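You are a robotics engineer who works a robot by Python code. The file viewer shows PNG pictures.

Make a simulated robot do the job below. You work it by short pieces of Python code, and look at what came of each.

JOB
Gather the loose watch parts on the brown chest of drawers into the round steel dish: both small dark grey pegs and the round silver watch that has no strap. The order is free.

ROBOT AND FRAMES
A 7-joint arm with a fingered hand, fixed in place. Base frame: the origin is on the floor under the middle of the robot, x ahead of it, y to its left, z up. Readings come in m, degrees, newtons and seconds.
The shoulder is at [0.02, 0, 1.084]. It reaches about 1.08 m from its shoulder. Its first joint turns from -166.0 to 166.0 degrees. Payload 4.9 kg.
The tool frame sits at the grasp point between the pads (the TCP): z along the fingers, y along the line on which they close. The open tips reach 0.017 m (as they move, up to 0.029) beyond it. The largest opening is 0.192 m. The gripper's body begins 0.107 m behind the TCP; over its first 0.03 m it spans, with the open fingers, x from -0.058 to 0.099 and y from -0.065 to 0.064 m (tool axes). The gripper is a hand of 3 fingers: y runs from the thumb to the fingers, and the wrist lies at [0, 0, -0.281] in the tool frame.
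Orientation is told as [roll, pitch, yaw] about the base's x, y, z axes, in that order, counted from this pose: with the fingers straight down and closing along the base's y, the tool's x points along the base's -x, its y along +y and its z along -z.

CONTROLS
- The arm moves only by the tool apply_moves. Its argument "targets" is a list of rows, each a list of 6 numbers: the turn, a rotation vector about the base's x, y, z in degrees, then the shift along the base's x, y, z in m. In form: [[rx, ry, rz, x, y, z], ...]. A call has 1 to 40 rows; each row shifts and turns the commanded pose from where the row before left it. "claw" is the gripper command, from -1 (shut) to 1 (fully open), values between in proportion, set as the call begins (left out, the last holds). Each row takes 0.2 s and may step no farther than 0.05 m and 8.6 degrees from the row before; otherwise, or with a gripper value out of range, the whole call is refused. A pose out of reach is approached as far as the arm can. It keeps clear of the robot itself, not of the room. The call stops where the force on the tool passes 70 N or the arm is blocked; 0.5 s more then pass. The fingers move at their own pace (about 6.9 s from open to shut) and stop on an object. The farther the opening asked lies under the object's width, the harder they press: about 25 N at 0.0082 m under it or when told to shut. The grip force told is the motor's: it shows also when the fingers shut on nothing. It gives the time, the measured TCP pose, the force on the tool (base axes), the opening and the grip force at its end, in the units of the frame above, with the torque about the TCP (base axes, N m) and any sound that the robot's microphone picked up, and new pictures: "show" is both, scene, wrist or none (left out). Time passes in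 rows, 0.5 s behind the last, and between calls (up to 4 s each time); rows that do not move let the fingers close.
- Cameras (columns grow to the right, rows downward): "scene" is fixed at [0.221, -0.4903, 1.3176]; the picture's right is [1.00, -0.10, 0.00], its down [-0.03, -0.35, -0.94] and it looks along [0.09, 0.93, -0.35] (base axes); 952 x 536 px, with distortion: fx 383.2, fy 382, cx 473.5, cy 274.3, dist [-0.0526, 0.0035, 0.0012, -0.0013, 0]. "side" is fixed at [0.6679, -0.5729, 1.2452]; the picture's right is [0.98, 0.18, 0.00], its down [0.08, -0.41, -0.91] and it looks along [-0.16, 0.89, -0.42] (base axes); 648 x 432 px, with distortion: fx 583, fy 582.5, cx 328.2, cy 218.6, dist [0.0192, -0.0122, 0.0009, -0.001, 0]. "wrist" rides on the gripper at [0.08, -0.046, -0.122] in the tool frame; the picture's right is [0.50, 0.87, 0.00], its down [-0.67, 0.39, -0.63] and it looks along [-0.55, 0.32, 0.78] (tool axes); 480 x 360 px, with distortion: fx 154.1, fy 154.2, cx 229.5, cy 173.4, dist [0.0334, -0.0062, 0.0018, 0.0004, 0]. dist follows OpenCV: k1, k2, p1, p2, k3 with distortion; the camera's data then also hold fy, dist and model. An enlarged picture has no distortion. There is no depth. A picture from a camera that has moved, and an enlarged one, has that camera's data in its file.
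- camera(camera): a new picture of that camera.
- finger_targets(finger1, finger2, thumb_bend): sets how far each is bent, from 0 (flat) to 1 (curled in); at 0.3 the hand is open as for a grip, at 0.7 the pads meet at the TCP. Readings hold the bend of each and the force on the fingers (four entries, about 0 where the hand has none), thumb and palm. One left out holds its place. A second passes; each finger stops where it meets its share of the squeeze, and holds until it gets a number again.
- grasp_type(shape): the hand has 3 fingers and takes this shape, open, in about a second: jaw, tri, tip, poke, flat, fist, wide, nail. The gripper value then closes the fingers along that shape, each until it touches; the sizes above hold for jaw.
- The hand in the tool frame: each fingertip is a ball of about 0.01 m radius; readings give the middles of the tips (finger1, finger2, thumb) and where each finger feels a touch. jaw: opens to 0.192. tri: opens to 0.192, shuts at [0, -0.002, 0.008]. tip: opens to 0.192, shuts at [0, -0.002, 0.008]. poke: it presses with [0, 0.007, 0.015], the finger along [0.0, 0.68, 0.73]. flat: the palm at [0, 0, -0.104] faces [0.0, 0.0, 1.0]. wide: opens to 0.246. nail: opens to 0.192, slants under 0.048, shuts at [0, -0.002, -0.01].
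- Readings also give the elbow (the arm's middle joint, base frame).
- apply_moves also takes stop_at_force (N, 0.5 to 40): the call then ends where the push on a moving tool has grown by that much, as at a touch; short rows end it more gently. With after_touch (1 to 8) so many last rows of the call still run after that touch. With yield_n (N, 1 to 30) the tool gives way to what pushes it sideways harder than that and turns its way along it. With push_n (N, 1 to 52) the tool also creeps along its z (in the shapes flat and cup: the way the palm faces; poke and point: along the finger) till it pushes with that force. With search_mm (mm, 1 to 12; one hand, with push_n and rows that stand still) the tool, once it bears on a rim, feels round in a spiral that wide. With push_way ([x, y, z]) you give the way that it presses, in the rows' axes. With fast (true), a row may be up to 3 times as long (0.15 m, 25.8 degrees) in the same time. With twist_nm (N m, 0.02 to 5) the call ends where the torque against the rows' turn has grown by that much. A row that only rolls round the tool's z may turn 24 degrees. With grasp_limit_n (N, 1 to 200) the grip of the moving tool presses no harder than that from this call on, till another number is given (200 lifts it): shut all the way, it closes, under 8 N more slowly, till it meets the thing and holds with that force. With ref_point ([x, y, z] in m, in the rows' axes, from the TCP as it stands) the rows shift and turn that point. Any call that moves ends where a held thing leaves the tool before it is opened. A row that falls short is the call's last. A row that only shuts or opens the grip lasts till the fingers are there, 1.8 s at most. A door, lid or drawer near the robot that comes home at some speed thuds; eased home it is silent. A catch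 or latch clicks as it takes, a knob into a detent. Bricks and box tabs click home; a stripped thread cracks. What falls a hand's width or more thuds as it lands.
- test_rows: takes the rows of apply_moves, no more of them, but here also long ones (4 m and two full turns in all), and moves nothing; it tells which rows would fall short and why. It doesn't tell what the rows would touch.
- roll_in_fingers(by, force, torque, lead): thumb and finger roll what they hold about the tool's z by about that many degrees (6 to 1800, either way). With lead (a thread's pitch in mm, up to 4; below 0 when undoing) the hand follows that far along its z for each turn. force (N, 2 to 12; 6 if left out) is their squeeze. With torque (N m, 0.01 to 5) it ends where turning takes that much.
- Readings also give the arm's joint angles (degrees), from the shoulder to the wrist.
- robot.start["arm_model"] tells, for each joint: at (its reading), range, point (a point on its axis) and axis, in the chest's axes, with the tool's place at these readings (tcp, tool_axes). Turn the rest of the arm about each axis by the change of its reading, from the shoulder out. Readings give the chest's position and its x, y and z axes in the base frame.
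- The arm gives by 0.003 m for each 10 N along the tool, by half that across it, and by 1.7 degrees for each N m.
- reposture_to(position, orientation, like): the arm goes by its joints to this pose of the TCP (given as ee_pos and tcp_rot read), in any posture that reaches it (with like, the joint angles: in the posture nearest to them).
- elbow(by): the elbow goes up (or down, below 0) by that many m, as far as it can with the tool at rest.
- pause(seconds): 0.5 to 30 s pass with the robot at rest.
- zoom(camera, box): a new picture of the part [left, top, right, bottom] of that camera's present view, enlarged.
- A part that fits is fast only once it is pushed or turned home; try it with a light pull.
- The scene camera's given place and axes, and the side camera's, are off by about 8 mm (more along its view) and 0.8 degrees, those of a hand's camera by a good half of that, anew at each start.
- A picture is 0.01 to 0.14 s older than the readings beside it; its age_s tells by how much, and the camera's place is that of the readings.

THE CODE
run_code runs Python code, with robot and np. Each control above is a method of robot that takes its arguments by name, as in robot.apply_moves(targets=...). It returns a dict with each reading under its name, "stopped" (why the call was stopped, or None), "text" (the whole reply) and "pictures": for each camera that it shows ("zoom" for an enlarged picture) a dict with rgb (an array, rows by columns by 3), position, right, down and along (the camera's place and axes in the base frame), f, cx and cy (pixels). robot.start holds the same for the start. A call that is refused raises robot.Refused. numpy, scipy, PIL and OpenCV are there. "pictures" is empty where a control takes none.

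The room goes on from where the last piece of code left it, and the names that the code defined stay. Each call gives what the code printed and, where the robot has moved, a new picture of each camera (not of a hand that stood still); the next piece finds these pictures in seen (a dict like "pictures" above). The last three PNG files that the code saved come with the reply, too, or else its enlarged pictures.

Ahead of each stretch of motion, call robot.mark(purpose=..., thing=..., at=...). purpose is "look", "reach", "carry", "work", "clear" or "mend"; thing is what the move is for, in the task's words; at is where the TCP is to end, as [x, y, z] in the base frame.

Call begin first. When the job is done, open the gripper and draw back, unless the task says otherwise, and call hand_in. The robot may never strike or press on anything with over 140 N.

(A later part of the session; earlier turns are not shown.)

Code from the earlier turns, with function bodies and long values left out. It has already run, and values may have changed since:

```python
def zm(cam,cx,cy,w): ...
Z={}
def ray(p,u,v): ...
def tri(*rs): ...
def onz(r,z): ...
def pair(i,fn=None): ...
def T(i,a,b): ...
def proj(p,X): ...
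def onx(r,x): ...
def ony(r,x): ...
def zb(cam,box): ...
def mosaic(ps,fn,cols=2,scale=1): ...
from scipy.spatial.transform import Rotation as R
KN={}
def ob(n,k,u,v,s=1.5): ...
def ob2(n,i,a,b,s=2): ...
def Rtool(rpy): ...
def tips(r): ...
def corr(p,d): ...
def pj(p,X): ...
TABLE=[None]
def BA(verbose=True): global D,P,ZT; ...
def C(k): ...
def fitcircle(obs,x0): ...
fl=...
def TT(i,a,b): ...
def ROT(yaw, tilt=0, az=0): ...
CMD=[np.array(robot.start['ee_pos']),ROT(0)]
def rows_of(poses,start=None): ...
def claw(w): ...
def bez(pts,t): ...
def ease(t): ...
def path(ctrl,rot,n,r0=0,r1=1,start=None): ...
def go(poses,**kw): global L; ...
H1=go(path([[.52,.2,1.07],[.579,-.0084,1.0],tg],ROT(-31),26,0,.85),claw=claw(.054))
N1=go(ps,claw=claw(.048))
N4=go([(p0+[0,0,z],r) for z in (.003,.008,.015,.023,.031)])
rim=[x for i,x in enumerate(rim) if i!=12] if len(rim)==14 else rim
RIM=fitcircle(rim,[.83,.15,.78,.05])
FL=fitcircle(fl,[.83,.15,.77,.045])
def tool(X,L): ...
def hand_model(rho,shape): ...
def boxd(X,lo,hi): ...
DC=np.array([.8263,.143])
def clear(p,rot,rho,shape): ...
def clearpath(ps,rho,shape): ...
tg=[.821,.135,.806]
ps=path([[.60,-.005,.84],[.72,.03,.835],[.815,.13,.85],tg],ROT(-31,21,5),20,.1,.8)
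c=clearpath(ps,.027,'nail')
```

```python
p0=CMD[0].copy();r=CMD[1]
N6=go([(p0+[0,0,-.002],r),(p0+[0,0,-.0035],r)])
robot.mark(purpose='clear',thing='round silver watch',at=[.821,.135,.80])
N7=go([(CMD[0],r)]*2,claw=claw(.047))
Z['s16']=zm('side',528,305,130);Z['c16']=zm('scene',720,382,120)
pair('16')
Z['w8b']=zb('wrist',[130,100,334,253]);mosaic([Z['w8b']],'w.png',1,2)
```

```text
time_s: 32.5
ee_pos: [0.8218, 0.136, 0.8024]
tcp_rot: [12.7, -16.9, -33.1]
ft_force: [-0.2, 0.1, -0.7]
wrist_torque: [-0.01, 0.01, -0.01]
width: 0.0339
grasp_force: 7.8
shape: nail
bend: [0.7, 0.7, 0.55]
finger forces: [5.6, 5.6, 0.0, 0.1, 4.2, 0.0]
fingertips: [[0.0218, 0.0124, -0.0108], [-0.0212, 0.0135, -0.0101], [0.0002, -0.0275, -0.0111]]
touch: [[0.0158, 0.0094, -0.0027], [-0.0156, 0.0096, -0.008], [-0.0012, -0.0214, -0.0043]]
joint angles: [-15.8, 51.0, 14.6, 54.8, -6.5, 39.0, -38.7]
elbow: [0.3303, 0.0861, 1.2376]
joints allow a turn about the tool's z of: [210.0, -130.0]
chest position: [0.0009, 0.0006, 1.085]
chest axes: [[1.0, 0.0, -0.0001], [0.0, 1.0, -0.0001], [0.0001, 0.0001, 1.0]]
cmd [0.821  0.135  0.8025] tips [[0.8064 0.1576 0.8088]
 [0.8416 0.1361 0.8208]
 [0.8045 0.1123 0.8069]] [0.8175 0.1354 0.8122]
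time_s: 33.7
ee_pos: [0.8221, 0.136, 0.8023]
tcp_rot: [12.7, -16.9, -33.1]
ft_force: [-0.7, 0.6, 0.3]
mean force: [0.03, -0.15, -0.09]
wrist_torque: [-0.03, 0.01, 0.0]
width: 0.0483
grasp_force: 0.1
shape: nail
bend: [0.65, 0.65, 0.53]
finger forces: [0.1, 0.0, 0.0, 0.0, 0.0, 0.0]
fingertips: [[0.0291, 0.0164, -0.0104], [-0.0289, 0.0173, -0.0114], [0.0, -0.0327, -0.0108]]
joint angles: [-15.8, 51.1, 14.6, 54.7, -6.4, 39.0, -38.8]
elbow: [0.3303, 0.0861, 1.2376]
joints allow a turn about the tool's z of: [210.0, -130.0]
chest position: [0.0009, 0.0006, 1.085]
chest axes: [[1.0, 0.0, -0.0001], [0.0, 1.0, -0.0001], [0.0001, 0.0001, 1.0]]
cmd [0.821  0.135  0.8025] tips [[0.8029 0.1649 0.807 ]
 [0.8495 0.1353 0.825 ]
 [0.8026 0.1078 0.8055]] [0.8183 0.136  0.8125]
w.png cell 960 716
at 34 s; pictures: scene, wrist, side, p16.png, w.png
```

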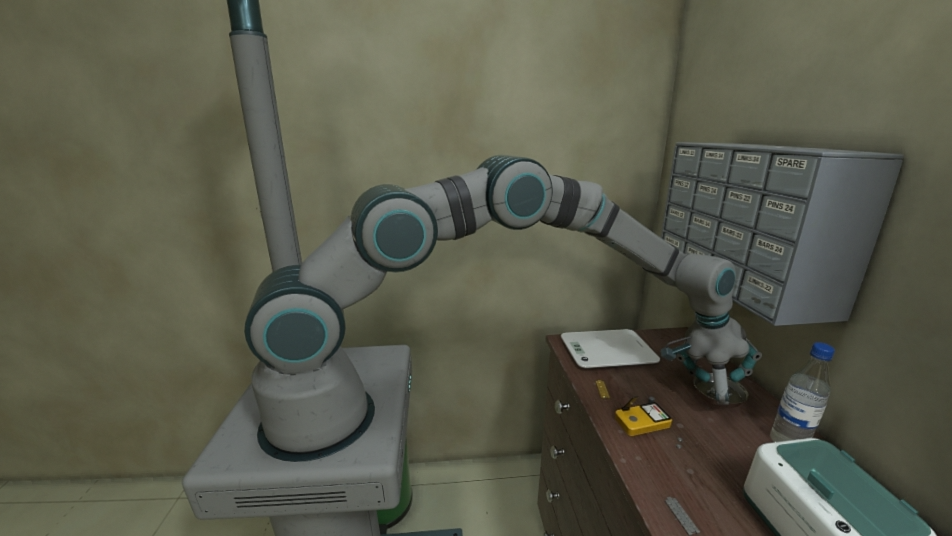

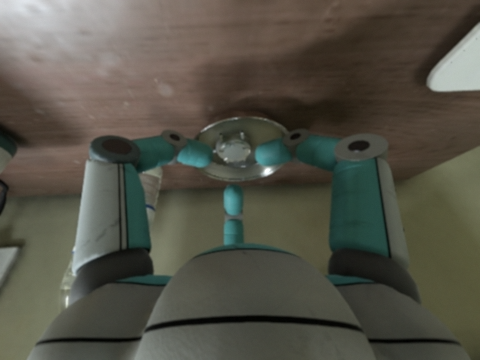

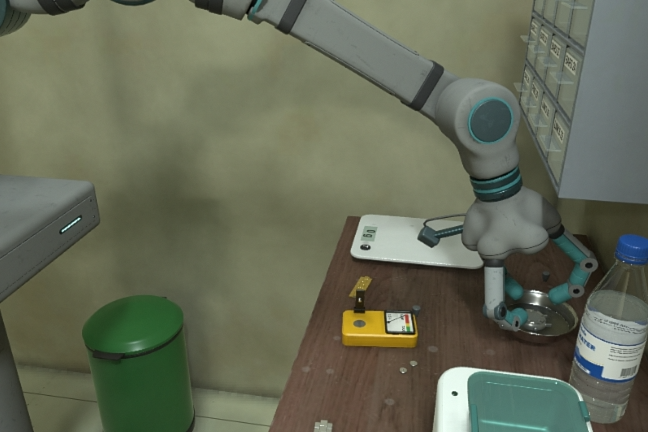

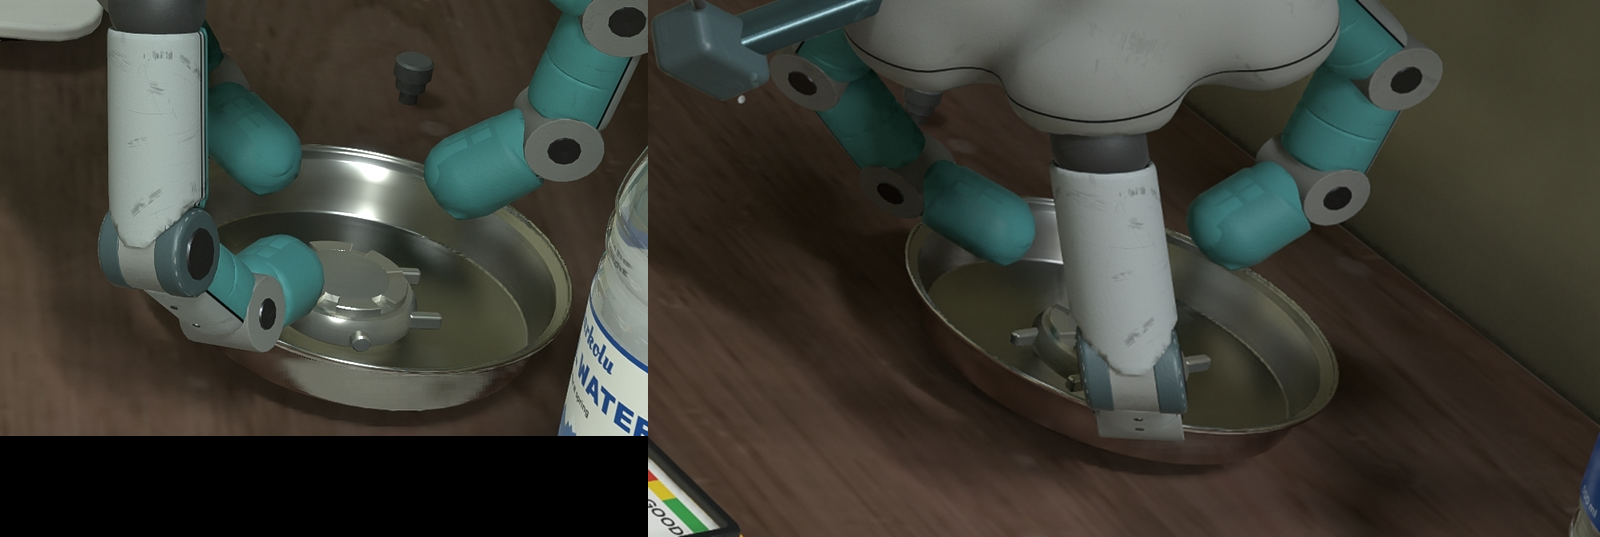

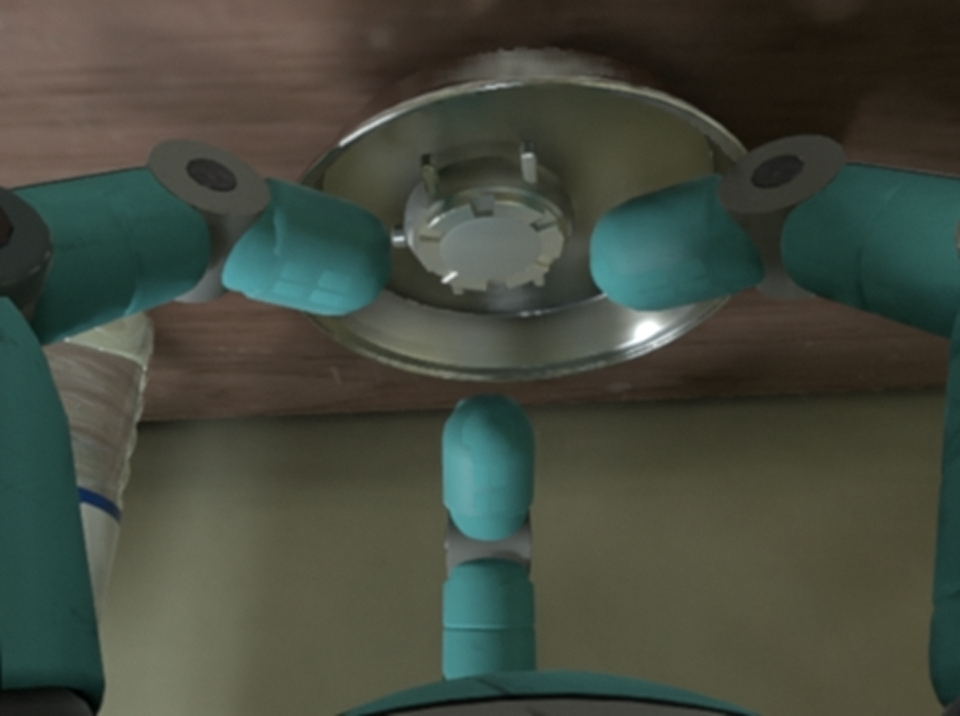

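```python
q=tri(ray(C('s16'),267,314),ray(C('w8b'),211/2,175/2));print(q)
def onplane(r,L,n,c):
    M=Rtool(L['tcp_rot']);o=M.T@(r[0]-L['ee_pos']);d=M.T@r[1];n=np.array(n)
    return o+d*(c-o@n)/(d@n)
print('thumb distal',onplane(ray(C('s16'),267,314),N7,[1,0,0],-.0108),onplane(ray(C('w8b'),211/2,175/2),N7,[1,0,0],.0108),onplane(ray(C('s13'),174,308),N1,[1,0,0],-.0108),onplane(ray(C('w5'),99/2,182/2),N1,[1,0,0],.0108))
for k,uv,l in [('w8b',(778/2,171/2),N7),('w5',(900/2,177/2),N1)]:
    q=onplane(ray(C(k),*uv),l,[.5,-.866,0],.0108);print('f1 distal',q@[.866,.5,0],q[2])
for k,uv,l in [('s16',(563,151),N7),('s13',(551,228),N1)]:
    q=onplane(ray(C(k),*uv),l,[.5,.866,0],-.0108);print('f2 distal',q@[-.866,.5,0],q[2])
ob2('f22','16',(466,178),(1228,229),4);ob2('f12','16',(262,153),(997,227),4);ob('th2','s16',283,275,5)
ob('f22','w8b',489/2,440/2,3);ob('f12','w8b',645/2,255/2,4);ob('th2','w8b',337/2,260/2,4)
for n,t in zip(['f12','f22','th2'],tips(N7)):KN[n]=(t,0.001)
ob('watch2','s16',350,276,2);ob('watch2','w8b',489/2,249/2,1)
BA()
```

```text
(array([0.7912, 0.0898, 0.7986]), [0.0053, 0.0053])
thumb distal [-0.0108 -0.0645 -0.0226] [ 0.0108 -0.0579 -0.0166] [-0.0108 -0.061  -0.024 ] [ 0.0108 -0.0564 -0.0175]
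f1 distal 0.0600749178911143 -0.01856645641711721
f1 distal 0.06043249708749416 -0.02128677139713861
f2 distal 0.055728740917175515 -0.01950375953499245
f2 distal 0.05743914003777402 -0.021448431111193766
cost 15.942862859199 zt 0.7612923016029647 0.0006316769333090613
[[-0.0011 -0.0017  0.0005 -0.0001 -0.0069 -0.0004]
 [-0.0024 -0.0027  0.0056 -0.0071  0.0041 -0.0071]
 [-0.0022  0.0048 -0.0036 -0.0011 -0.0039  0.0045]]
cabF [0.8081 0.4324 1.0019] [0.0018 0.0056 0.0019]
cabN [0.8064 0.0412 1.0024] [0.0013 0.0023 0.0013]
cell1 [0.6692 0.0358 0.7644] [0.0007 0.0007 0.0007]
cell2 [0.6573 0.02   0.7642] [0.0006 0.0007 0.0007]
crown [ 0.5794 -0.0312  0.7667] [0.0006 0.0006 0.0007]
dish [0.828  0.1436 0.7735] [0.001  0.0013 0.001 ]
f10 [0.3121 0.5014 1.0652] [0.0009 0.0012 0.0009]
f11 [0.5603 0.0262 0.8096] [0.0006 0.0007 0.0007]
f12 [0.8025 0.1651 0.8066] [0.0007 0.0008 0.0007]
f20 [0.4953 0.5009 1.0662] [0.0008 0.001  0.0008]
f21 [ 0.6157 -0.0075  0.8097] [0.0007 0.0007 0.0007]
f22 [0.8492 0.1354 0.8239] [0.0008 0.0008 0.0007]
led [ 0.7082 -0.1282  0.8657] [0.0009 0.001  0.001 ]
needle [0.6319 0.0928 0.7822] [0.0005 0.0007 0.0006]
pad [0.5931 0.0828 0.7815] [0.0006 0.0008 0.0007]
peg1 [0.6674 0.1449 0.7758] [0.0006 0.001  0.0008]
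peg2 [0.8653 0.2821 0.7758] [0.001  0.0015 0.0008]
peg2foot [0.8658 0.282  0.7613] [0.001  0.0015 0.0007]
screw0 [0.4034 0.3475 1.1208] [0.0009 0.0026 0.001 ]
t_spot2 [0.8714 0.2659 0.7613] [0.001  0.0015 0.0007]
t_spot3 [0.5371 0.0019 0.7613] [0.0008 0.001  0.0007]
t_spot4 [ 0.6451 -0.036   0.7613] [0.0007 0.0007 0.0006]
t_spot5 [0.6931 0.0725 0.7613] [0.0007 0.0009 0.0007]
tare [0.5743 0.3058 0.7798] [0.0008 0.001  0.0009]
th0 [0.4036 0.3426 1.0656] [0.0008 0.0011 0.0008]
th1 [ 0.5601 -0.0385  0.8088] [0.0007 0.0008 0.0008]
th2 [0.8023 0.1078 0.8051] [0.0008 0.0008 0.0008]
watch [ 0.5795 -0.0089  0.7734] [0.0006 0.0006 0.0007]
watch2 [0.8254 0.138  0.7866] [0.0008 0.0007 0.0008]
at 34 s; pictures: none, as the robot has not moved
```

```python
DC=np.array([.8278,.1436])
print([onz(ray(C('s1'),*uv),.7812)[:2] for uv in [(0,211),(70,211),(332,232),(346,250),(372,410)]])
print([onz(ray(C('w0a'),*uv),z)[:2] for uv,z in [((345,130),.7613),((374,320),.7613),((305,125),.7812),((345,330),.7812),((138,66),.7812)]])
for yaw in (-100,-95,-90,-85,-80,-75,-70):
    print(yaw,clear(np.array([.6674,.1449,.7605]),ROT(yaw),.021,'nail'))
ps=path([[.80,.137,.845],[.6674,.1449,.86],[.6674,.1449,.795]],ROT(-83),14,.15,.9)
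print(clearpath(ps,.034,'nail'),clearpath(ps,.021,'nail'),np.abs(np.array(rows_of(ps))).max(0))
```

```text
[array([0.6125, 0.1167]), array([0.6232, 0.1188]), array([0.6635, 0.1208]), array([0.6658, 0.1163]), array([0.6715, 0.076 ])]
[array([0.5757, 0.1139]), array([0.6607, 0.1233]), array([0.5702, 0.113 ]), array([0.6573, 0.1244]), array([0.5784, 0.0585])]
-100 {'cab': 0.072, 'rim': 0.0668, 'floor': 0.075, 'top': 0.0001, 'tester': -0.0008, 'bottle': 0.158, 'clean': 0.1519, 'scale': 0.0802}
-95 {'cab': 0.072, 'rim': 0.0716, 'floor': 0.0792, 'top': 0.0001, 'tester': 0.001, 'bottle': 0.154, 'clean': 0.1542, 'scale': 0.0769}
-90 {'cab': 0.072, 'rim': 0.0756, 'floor': 0.0826, 'top': 0.0001, 'tester': 0.0027, 'bottle': 0.1505, 'clean': 0.1568, 'scale': 0.074}
-85 {'cab': 0.072, 'rim': 0.0708, 'floor': 0.0784, 'top': 0.0001, 'tester': 0.0038, 'bottle': 0.1475, 'clean': 0.16, 'scale': 0.0715}
-80 {'cab': 0.072, 'rim': 0.0659, 'floor': 0.0743, 'top': 0.0001, 'tester': 0.0017, 'bottle': 0.145, 'clean': 0.1635, 'scale': 0.0695}
-75 {'cab': 0.072, 'rim': 0.0613, 'floor': 0.0702, 'top': 0.0001, 'tester': -0.0027, 'bottle': 0.1433, 'clean': 0.1675, 'scale': 0.0679}
-70 {'cab': 0.072, 'rim': 0.0567, 'floor': 0.0662, 'top': 0.0001, 'tester': -0.007, 'bottle': 0.1421, 'clean': 0.1718, 'scale': 0.0668}
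{'cab': 0.0153, 'rim': 0.0087, 'floor': 0.0257, 'top': 0.0346, 'tester': 0.0081, 'bottle': 0.0783, 'clean': 0.1376, 'scale': 0.0766} {'cab': 0.0153, 'rim': 0.0103, 'floor': 0.0274, 'top': 0.0346, 'tester': 0.0106, 'bottle': 0.0818, 'clean': 0.1464, 'scale': 0.0867} [0.9778 2.5474 6.4537 0.0203 0.0013 0.0092]
at 34 s; pictures: none, as the robot has not moved
```

```python
robot.mark(purpose='reach',thing='small dark grey peg beside the battery tester',at=[.6674,.1449,.761])
ps=path([[.80,.137,.845],[.6674,.1449,.86],[.6674,.1449,.788]],ROT(-88),14,.15,.85)
K1=go(ps,claw=claw(.023))
Z['s17']=zm('side',416,302,108);Z['c17']=zm('scene',652,396,100)
pair('17')
Z['w9']=zb('wrist',[172,115,292,205]);mosaic([Z['w9']],'w.png',1,2)
```

```text
time_s: 37.0
ee_pos: [0.6681, 0.1448, 0.7858]
tcp_rot: [-0.1, -0.3, -87.9]
ft_force: [0.2, -0.2, 1.2]
wrist_torque: [0.01, -0.02, 0.0]
width: 0.0225
grasp_force: 0.0
shape: nail
bend: [0.71, 0.71, 0.59]
finger forces: [0.0, 0.1, 0.1, 0.0, 0.1, 0.0]
fingertips: [[0.018, 0.0096, -0.0095], [-0.019, 0.0103, -0.0109], [0.0004, -0.0211, -0.01]]
joint angles: [-18.6, 41.2, 18.1, 66.0, -0.3, 54.9, 16.6]
elbow: [0.2967, 0.092, 1.2769]
joints allow a turn about the tool's z of: [150.0, -180.0]
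chest position: [0.0009, 0.0006, 1.085]
chest axes: [[1.0, 0.0, -0.0001], [0.0, 1.0, -0.0001], [0.0001, 0.0001, 1.0]]
cmd [0.6674 0.1449 0.788 ] tips [[0.677  0.1632 0.7952]
 [0.6791 0.1262 0.7968]
 [0.647  0.1445 0.7958]] [0.6677 0.1446 0.7959]
w.png cell 960 716
at 37 s; pictures: scene, wrist, side, p17.png, w.png
```

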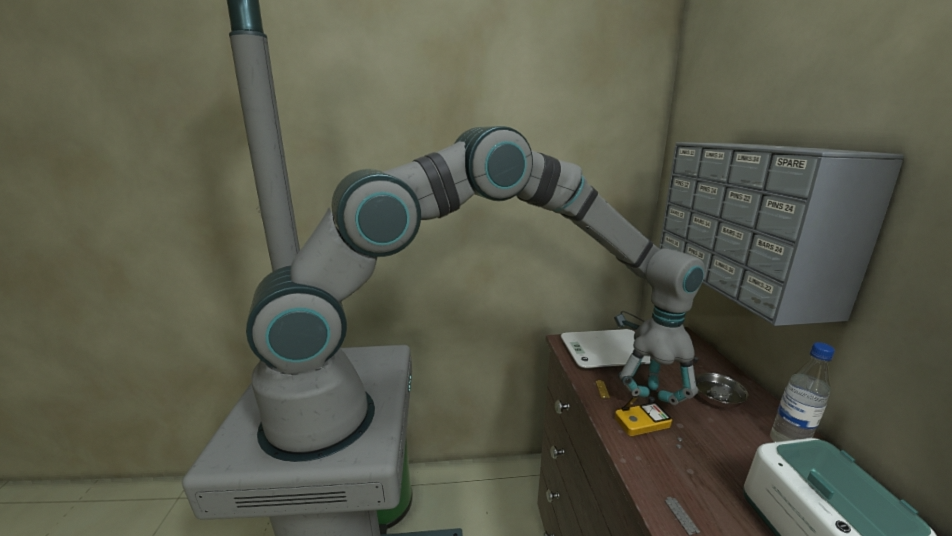

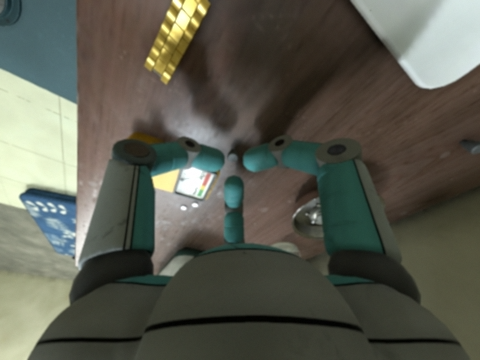

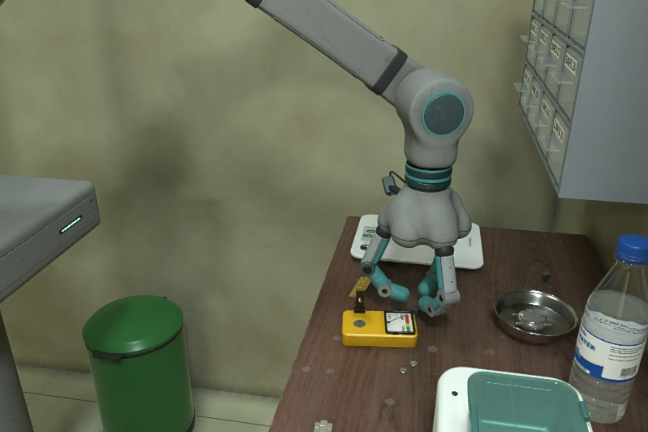

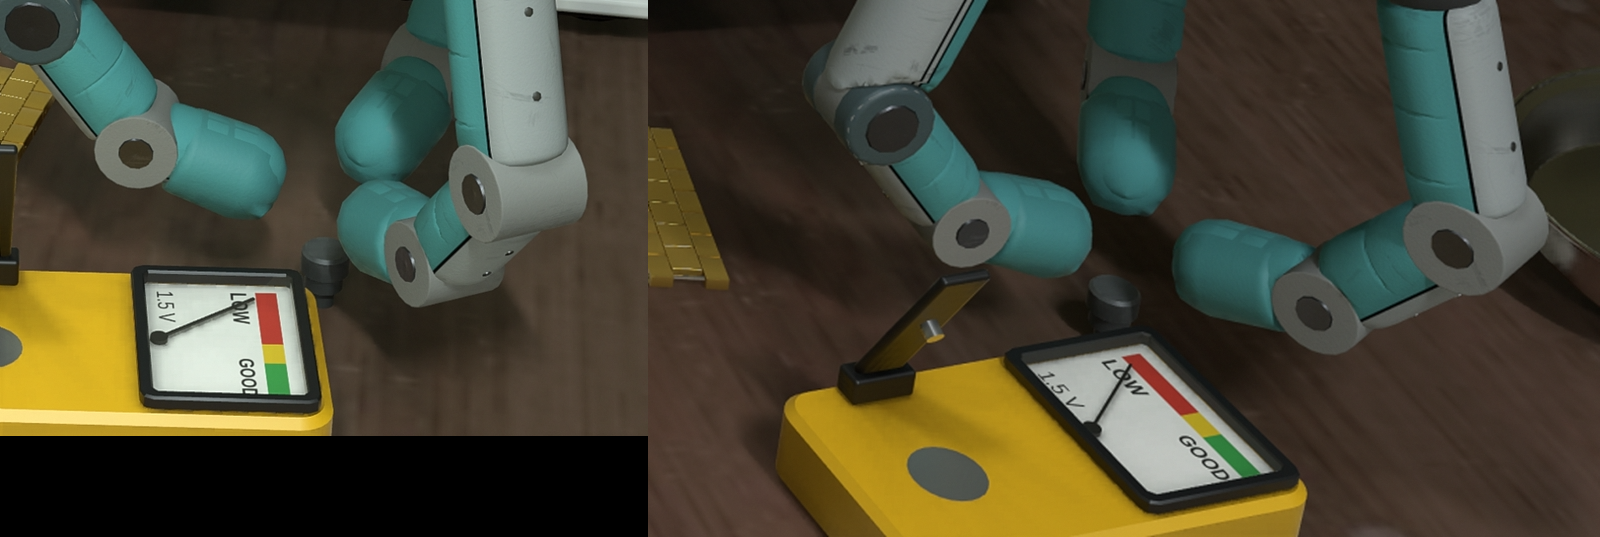

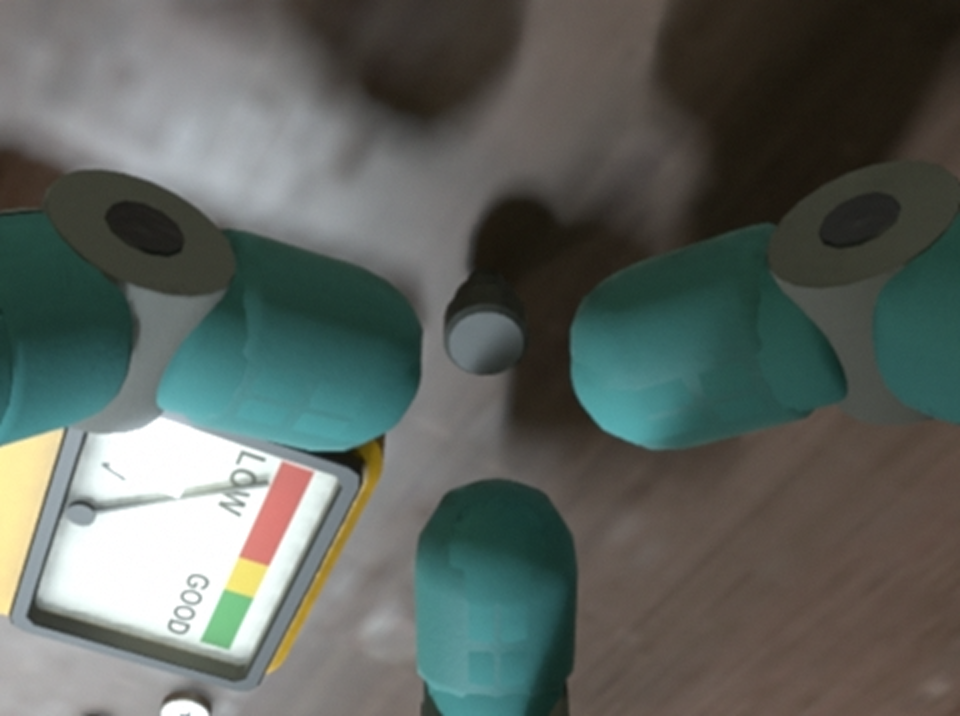

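```python
print(onz(ray(C('w9'),486/2,342/2),.7758),onz(ray(C('w9'),81/2,513/2),.7822))
ob('peg1','w9',486/2,342/2,1);ob('needle','w9',81/2,513/2,1)
ob2('th3','17',(246,174),(1052,234),4);ob2('f13','17',(378,140),(1126,170),4);ob2('f23','17',(378,222),(1213,264),4)
ob('f23','w9',497/2,555/2,3);ob('f13','w9',662/2,358/2,4);ob('th3','w9',330/2,360/2,4)
for n,t in zip(['f13','f23','th3'],tips(K1)):KN[n]=(t,0.001)
BA(False);print(P['peg1'],P['peg2'],[P[n] for n in ['f13','f23','th3']],np.mean([P[n] for n in ['f13','f23','th3']],0))
print([onz(ray(C('w9'),u/2,v/2),.7805) for u,v in [(376,440),(383,460),(372,492),(282,662)]])
```

```text
[0.6693 0.1448 0.7758] [0.6334 0.0925 0.7822]
[0.668  0.1441 0.7759] [0.8662 0.2816 0.7759] [array([0.6783, 0.1637, 0.7956]), array([0.6795, 0.1271, 0.7964]), array([0.6475, 0.1432, 0.7953])] [0.6685 0.1447 0.7958]
[array([0.6624, 0.1248, 0.7805]), array([0.665 , 0.1222, 0.7805]), array([0.6666, 0.1161, 0.7805]), array([0.6721, 0.0763, 0.7805])]
at 37 s; pictures: none, as the robot has not moved
```

```python
p0=CMD[0].copy();r=CMD[1]
ps=[(p0+[0,0,-.005*i],r) for i in range(1,5)]
ps+=[(ps[-1][0]+[0,0,-.0015*i],r) for i in range(1,8)]
K2=go(ps,stop_at_force=3)
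if K2['stopped']:CMD[0][2]=K2['ee_pos'][2]
Z['s18']=zm('side',416,310,108);Z['c18']=zm('scene',652,402,100)
pair('18')
Z['w10']=zb('wrist',[172,125,292,215]);mosaic([Z['w10']],'w.png',1,2)
```

```text
time_s: 39.8
ee_pos: [0.6686, 0.1451, 0.7598]
tcp_rot: [0.0, -0.3, -87.9]
ft_force: [0.2, -0.7, 0.9]
wrist_torque: [-0.03, 0.0, 0.01]
width: 0.0229
grasp_force: 0.1
shape: nail
bend: [0.71, 0.71, 0.59]
finger forces: [0.1, 0.3, 0.0, 0.0, 0.8, 0.1]
fingertips: [[0.018, 0.0108, -0.0096], [-0.019, 0.0103, -0.0109], [0.0004, -0.0211, -0.01]]
touch: [-, [-0.0192, 0.0114, -0.0005], [0.0001, -0.0216, -0.0013]]
joint angles: [-18.6, 43.4, 18.8, 65.2, -0.3, 52.8, 16.5]
elbow: [0.306, 0.0959, 1.2677]
joints allow a turn about the tool's z of: [150.0, -180.0]
chest position: [0.0009, 0.0006, 1.085]
chest axes: [[1.0, 0.0, -0.0001], [0.0, 1.0, -0.0001], [0.0001, 0.0001, 1.0]]
stopped in row 11: the force on the tool changed by as much as was asked; the commanded pose now lies on the row's line, as far along as the tool got
cmd [0.6674 0.1449 0.7575] tips [[0.6787 0.1635 0.7693]
 [0.6796 0.1265 0.7708]
 [0.6475 0.1448 0.7698]] [0.6686 0.145  0.77  ]
w.png cell 960 716
at 40 s; pictures: scene, wrist, side, p18.png, w.png
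```

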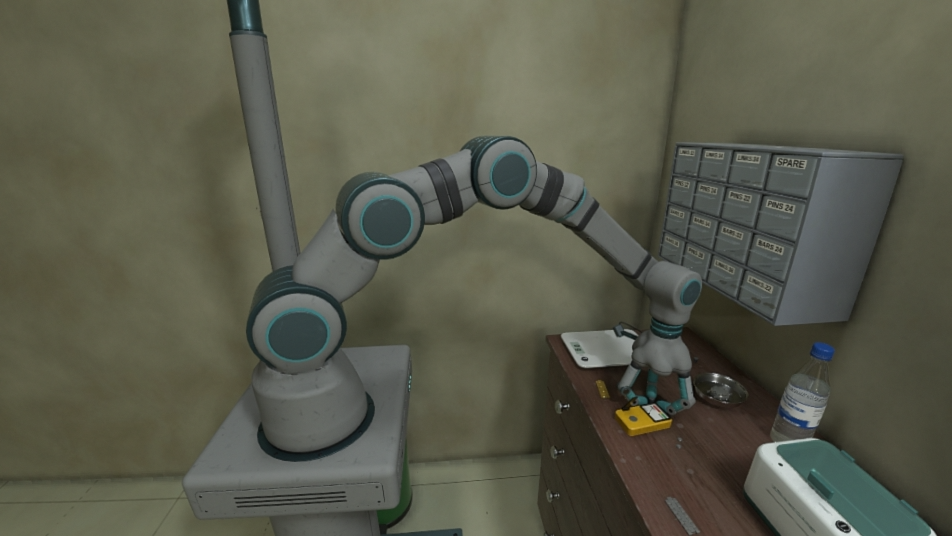

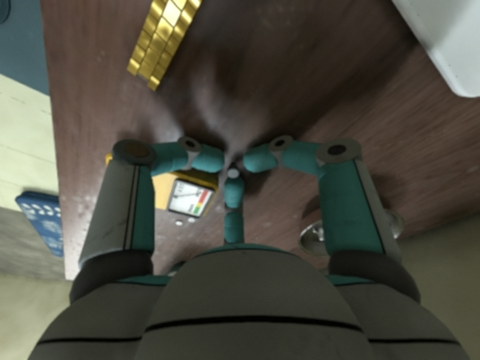

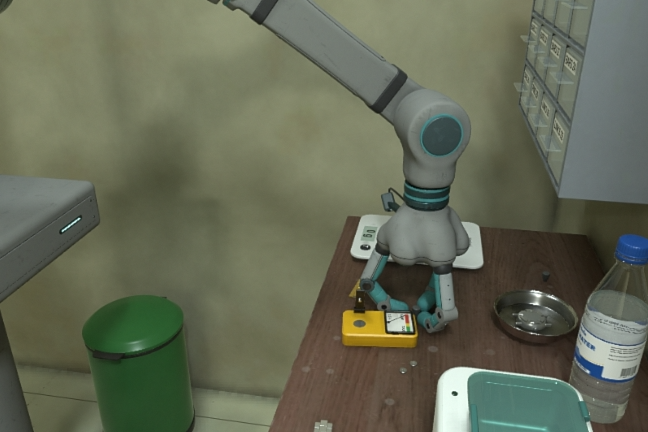

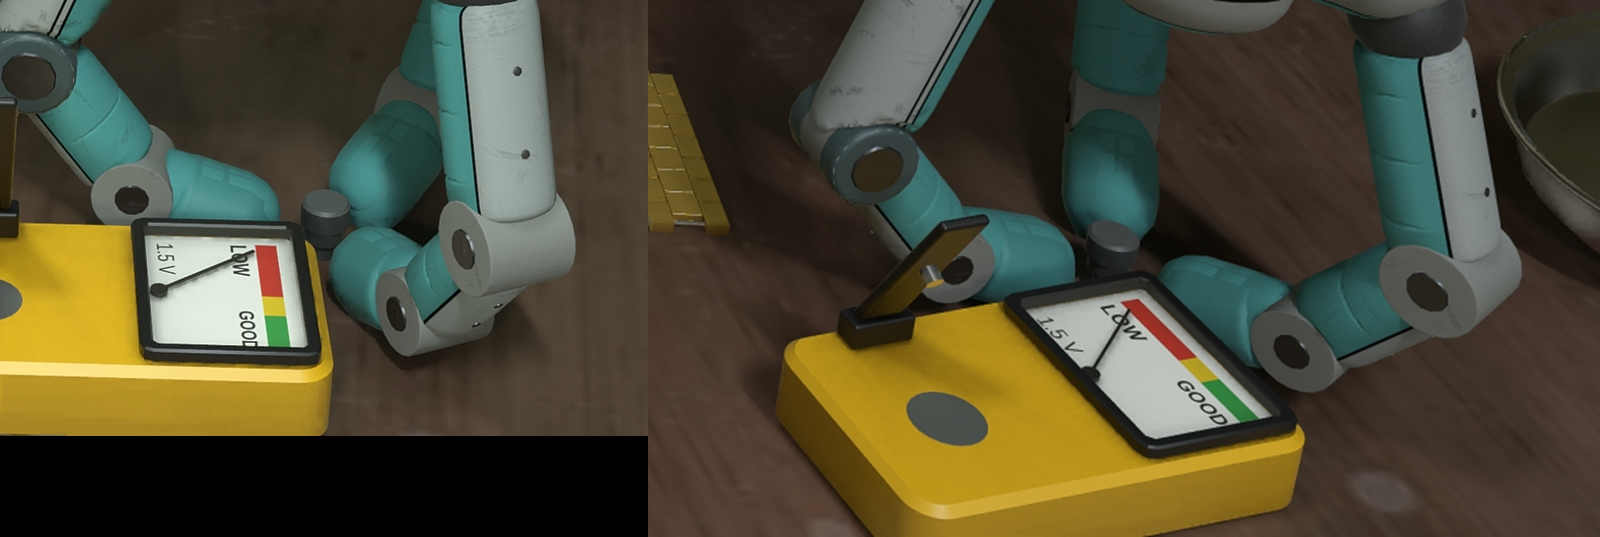

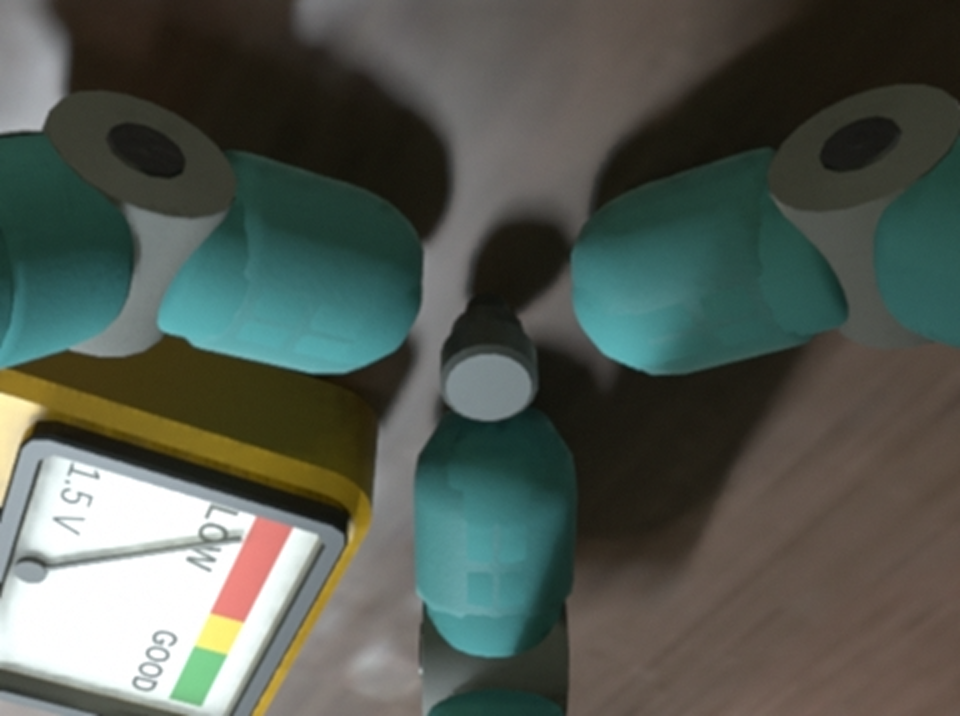

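```python
p0=CMD[0].copy()
K3=go([(p0+[-.0004,0,.001],r)]*4,claw=-1,grasp_limit_n=5)
Z['w10b']=zb('wrist',[172,125,292,215])
if K3['width']>.005 and min(K3['finger forces'][i] for i in (0,1,4))>.8:
    robot.mark(purpose='carry',thing='small dark grey peg',at=[.82,.172,.80])
    p0=CMD[0].copy()
    K4=go([(p0+[0,0,z],r) for z in (.004,.011,.019,.027)])
Z['w11']=zb('wrist',[172,125,292,215]);mosaic([Z['w10b'],Z['w11']],'w.png',2,1.5)
Z['s19']=zm('side',535,315,108);Z['c19']=zm('scene',720,388,90);pair('19')
```

```text
time_s: 41.0
ee_pos: [0.6677, 0.1455, 0.7589]
tcp_rot: [-0.1, -0.3, -87.9]
ft_force: [0.4, 0.0, -0.5]
mean force: [-0.06, -0.47, 0.59]
wrist_torque: [-0.01, 0.01, 0.01]
width: 0.0076
grasp_force: 4.8
shape: nail
bend: [0.74, 0.74, 0.62]
finger forces: [4.0, 4.3, 0.0, 0.1, 3.9, 0.0]
fingertips: [[0.0127, 0.0071, -0.0109], [-0.0115, 0.0058, -0.0107], [-0.0001, -0.0126, -0.0112]]
touch: [[0.0053, 0.002, -0.0114], [-0.0037, 0.0031, -0.0101], [-0.0001, -0.0052, -0.0113]]
joint angles: [-18.6, 43.1, 18.9, 65.4, -0.4, 52.7, 16.6]
elbow: [0.3065, 0.0957, 1.2682]
joints allow a turn about the tool's z of: [150.0, -180.0]
chest position: [0.0009, 0.0006, 1.085]
chest axes: [[1.0, 0.0, -0.0001], [0.0, 1.0, -0.0001], [0.0001, 0.0001, 1.0]]
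cmd [0.667  0.1449 0.7608] tips [[0.6743 0.1585 0.7697]
 [0.6739 0.1343 0.7696]
 [0.6551 0.145  0.7701]] [0.6678 0.1459 0.7698]
time_s: 42.2
ee_pos: [0.6683, 0.1444, 0.7868]
tcp_rot: [0.0, -0.3, -87.9]
ft_force: [0.5, 0.9, 0.1]
wrist_torque: [0.01, -0.01, 0.0]
width: 0.0076
grasp_force: 5.1
shape: nail
bend: [0.74, 0.74, 0.62]
finger forces: [4.1, 4.4, 0.0, 0.0, 3.6, 0.0]
fingertips: [[0.0127, 0.0071, -0.0109], [-0.0115, 0.0073, -0.0109], [-0.0001, -0.0126, -0.0112]]
touch: [[0.0052, 0.0019, -0.0111], [-0.0041, 0.0047, -0.0111], [-0.0012, -0.0048, -0.0108]]
joint angles: [-18.6, 40.9, 18.3, 66.2, -0.3, 54.8, 16.5]
elbow: [0.2973, 0.0939, 1.2783]
joints allow a turn about the tool's z of: [150.0, -180.0]
chest position: [0.0009, 0.0006, 1.085]
chest axes: [[1.0, 0.0, -0.0001], [0.0, 1.0, -0.0001], [0.0001, 0.0001, 1.0]]
cmd [0.667  0.1449 0.7878] tips [[0.6749 0.1574 0.7976]
 [0.676  0.1332 0.7978]
 [0.6557 0.1439 0.798 ]] [0.6689 0.1448 0.7978]
w.png cell 720 537
at 42 s; pictures: scene, wrist, side, w.png, p19.png
```

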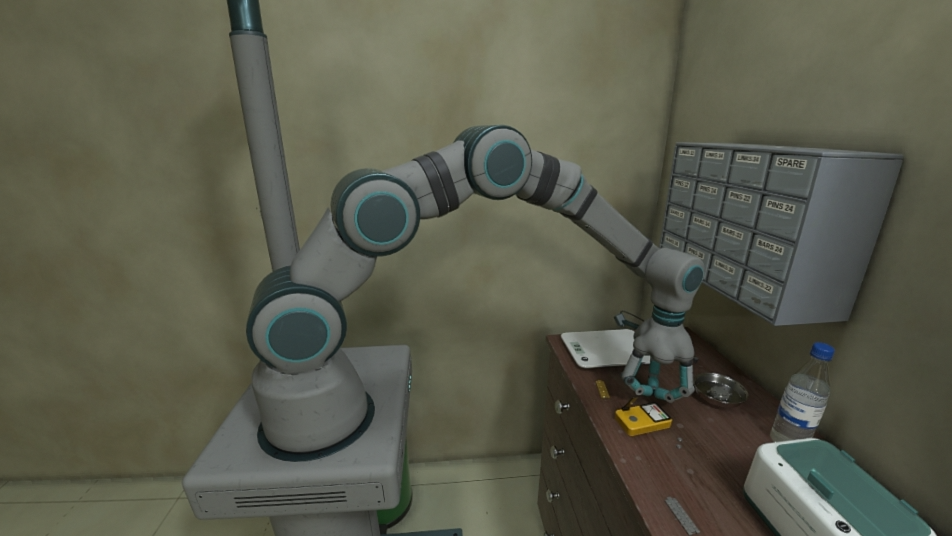

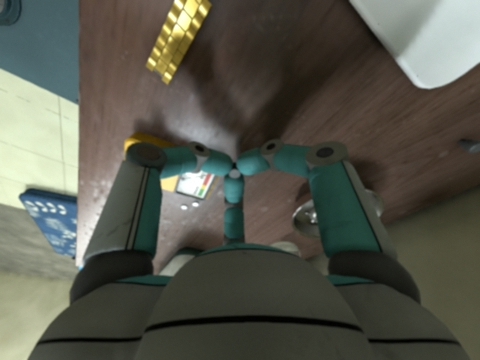

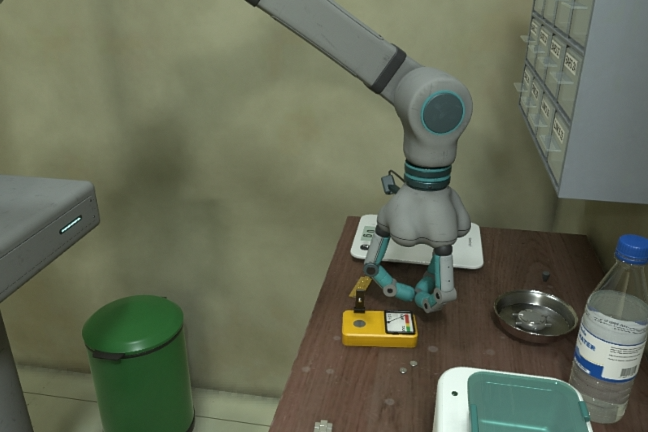

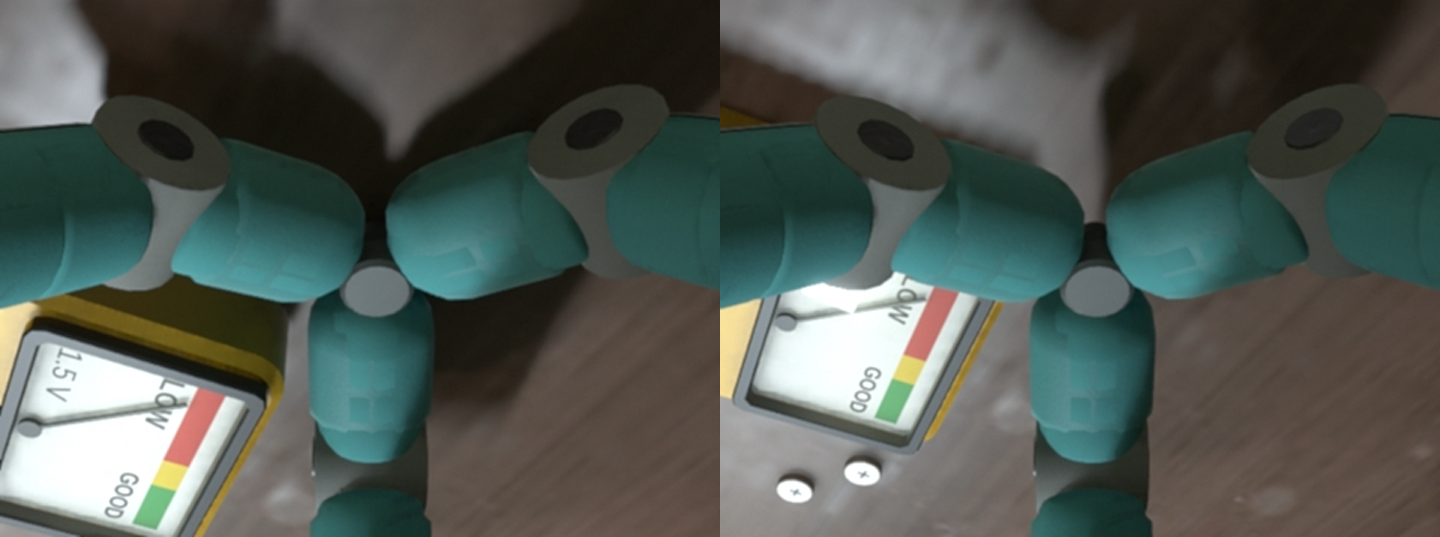

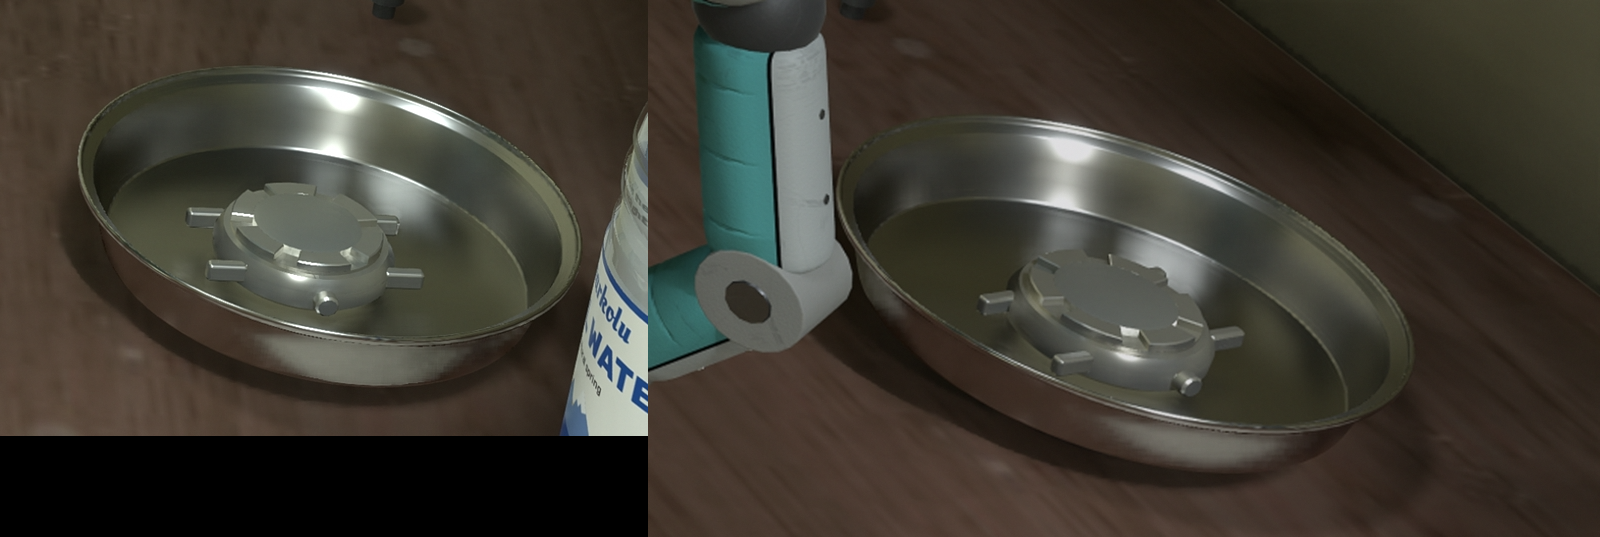

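```python
def cw(p,rot,rho):
    M=rot.as_matrix()@np.diag([-1,1,-1]);F,_=hand_model(rho,'nail');X=F[:,:3]@M.T+p
    return float((np.hypot(np.maximum(0,np.linalg.norm(X[:,:2]-[.8254,.138],axis=1)-.018),np.maximum(0,X[:,2]-.7866))-F[:,3]).min())
for xy,tl in (((.824,.172),22),((.85,.165),28)):
  for yaw in (-88,-75,-60,-45,-30):
    for z in np.arange(.775,.82,.001):
        p=np.array([*xy,z]);c=clear(p,ROT(yaw,tl,5),.02,'nail')
        if c['rim']>.002 and cw(p,ROT(yaw,tl,5),.014)>.002:break
    print(xy,yaw,round(z,3),c['cab'],c['rim'],cw(p,ROT(yaw,tl,5),.014))
for az in (0,10,20):
  for tl in (26,28,30):
    print(az,tl,clear(np.array([.873,.282,.766]),ROT(-30+az,tl,az),.018,'nail'))
```

```text
(0.824, 0.172) -88 0.806 0.0142 0.0023 0.021178639122720118
(0.824, 0.172) -75 0.806 0.0142 0.0024 0.01938391404944034
(0.824, 0.172) -60 0.802 0.0157 0.0025 0.013741537326046837
(0.824, 0.172) -45 0.794 0.0188 0.0029 0.004763373524185325
(0.824, 0.172) -30 0.796 0.0183 0.0028 0.005038013381045366
(0.85, 0.165) -88 0.798 0.0188 0.0026 0.002257858328736385
(0.85, 0.165) -75 0.804 0.0153 0.0107 0.0026914486970495057
(0.85, 0.165) -60 0.803 0.0158 0.0142 0.0023928084405105826
(0.85, 0.165) -45 0.801 0.017 0.0104 0.002895095188793481
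(0.85, 0.165) -30 0.797 0.0191 0.0032 0.0023287089138913503
0 26 {'cab': 0.0, 'rim': 0.0185, 'floor': 0.0301, 'top': -0.0018, 'tester': 0.1518, 'bottle': 0.1856, 'clean': 0.296, 'scale': 0.0354}
0 28 {'cab': 0.0, 'rim': 0.0181, 'floor': 0.0291, 'top': -0.0027, 'tester': 0.1493, 'bottle': 0.1859, 'clean': 0.296, 'scale': 0.0304}
0 30 {'cab': 0.004, 'rim': 0.0179, 'floor': 0.0282, 'top': -0.0036, 'tester': 0.1469, 'bottle': 0.1861, 'clean': 0.296, 'scale': 0.0252}
10 26 {'cab': 0.0, 'rim': 0.0109, 'floor': 0.0238, 'top': -0.0018, 'tester': 0.1316, 'bottle': 0.1756, 'clean': 0.288, 'scale': 0.0303}
10 28 {'cab': 0.0, 'rim': 0.01, 'floor': 0.0225, 'top': -0.0027, 'tester': 0.1283, 'bottle': 0.1756, 'clean': 0.2879, 'scale': 0.0283}
10 30 {'cab': 0.0053, 'rim': 0.0094, 'floor': 0.0211, 'top': -0.0036, 'tester': 0.1253, 'bottle': 0.1756, 'clean': 0.2877, 'scale': 0.0265}
20 26 {'cab': -0.0028, 'rim': 0.007, 'floor': 0.0209, 'top': -0.0018, 'tester': 0.1158, 'bottle': 0.1675, 'clean': 0.2792, 'scale': 0.0243}
20 28 {'cab': 0.0, 'rim': 0.0057, 'floor': 0.0192, 'top': -0.0027, 'tester': 0.1119, 'bottle': 0.1673, 'clean': 0.278, 'scale': 0.0223}
20 30 {'cab': 0.0033, 'rim': 0.0046, 'floor': 0.0175, 'top': -0.0036, 'tester': 0.1081, 'bottle': 0.1671, 'clean': 0.2769, 'scale': 0.0204}
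at 42 s; pictures: none, as the robot has not moved
```

```python
tg=[.8235,.1715,.7975]
ps=path([[.675,.147,.83],[.815,.17,.845],tg],ROT(-40,22,5),15,.05,.8)
c=clearpath(ps,.014,'nail');print(c)
assert c['cab']>.011 and c['rim']>.003
K5=go(ps)
Z['s20']=zm('side',528,300,130);Z['c20']=zm('scene',714,378,120);pair('20')
Z['w12']=zb('wrist',[130,100,334,253]);mosaic([Z['w12']],'w.png',1,2)
```

```text
{'cab': 0.0173, 'rim': 0.0073, 'floor': 0.0167, 'top': 0.0292, 'tester': 0.0126, 'bottle': 0.1088, 'clean': 0.1631, 'scale': 0.0687}
time_s: 45.6
ee_pos: [0.8258, 0.1725, 0.7979]
tcp_rot: [16.1, -15.6, -42.3]
ft_force: [-0.3, 1.1, 1.0]
wrist_torque: [0.01, -0.03, -0.01]
width: 0.008
grasp_force: 4.9
shape: nail
bend: [0.74, 0.74, 0.62]
finger forces: [3.6, 3.6, 0.0, 0.0, 3.7, 0.0]
fingertips: [[0.0115, 0.0058, -0.011], [-0.0115, 0.0073, -0.0109], [-0.0001, -0.0126, -0.0112]]
touch: [[0.0059, 0.0017, -0.011], [-0.0036, 0.0026, -0.0113], [-0.0005, -0.0051, -0.0108]]
joint angles: [-18.5, 52.3, 15.1, 52.9, -8.4, 38.4, -25.8]
elbow: [0.3258, 0.1025, 1.2262]
joints allow a turn about the tool's z of: [190.0, -140.0]
chest position: [0.0009, 0.0006, 1.085]
chest axes: [[1.0, 0.0, -0.0001], [0.0, 1.0, -0.0001], [0.0001, 0.0001, 1.0]]
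cmd [0.8235 0.1715 0.7975] tips [[0.8169 0.184  0.8065]
 [0.8342 0.1703 0.813 ]
 [0.8142 0.1625 0.8049]] [0.8218 0.1723 0.8082]
w.png cell 960 716
at 46 s; pictures: scene, wrist, side, p20.png, w.png
```

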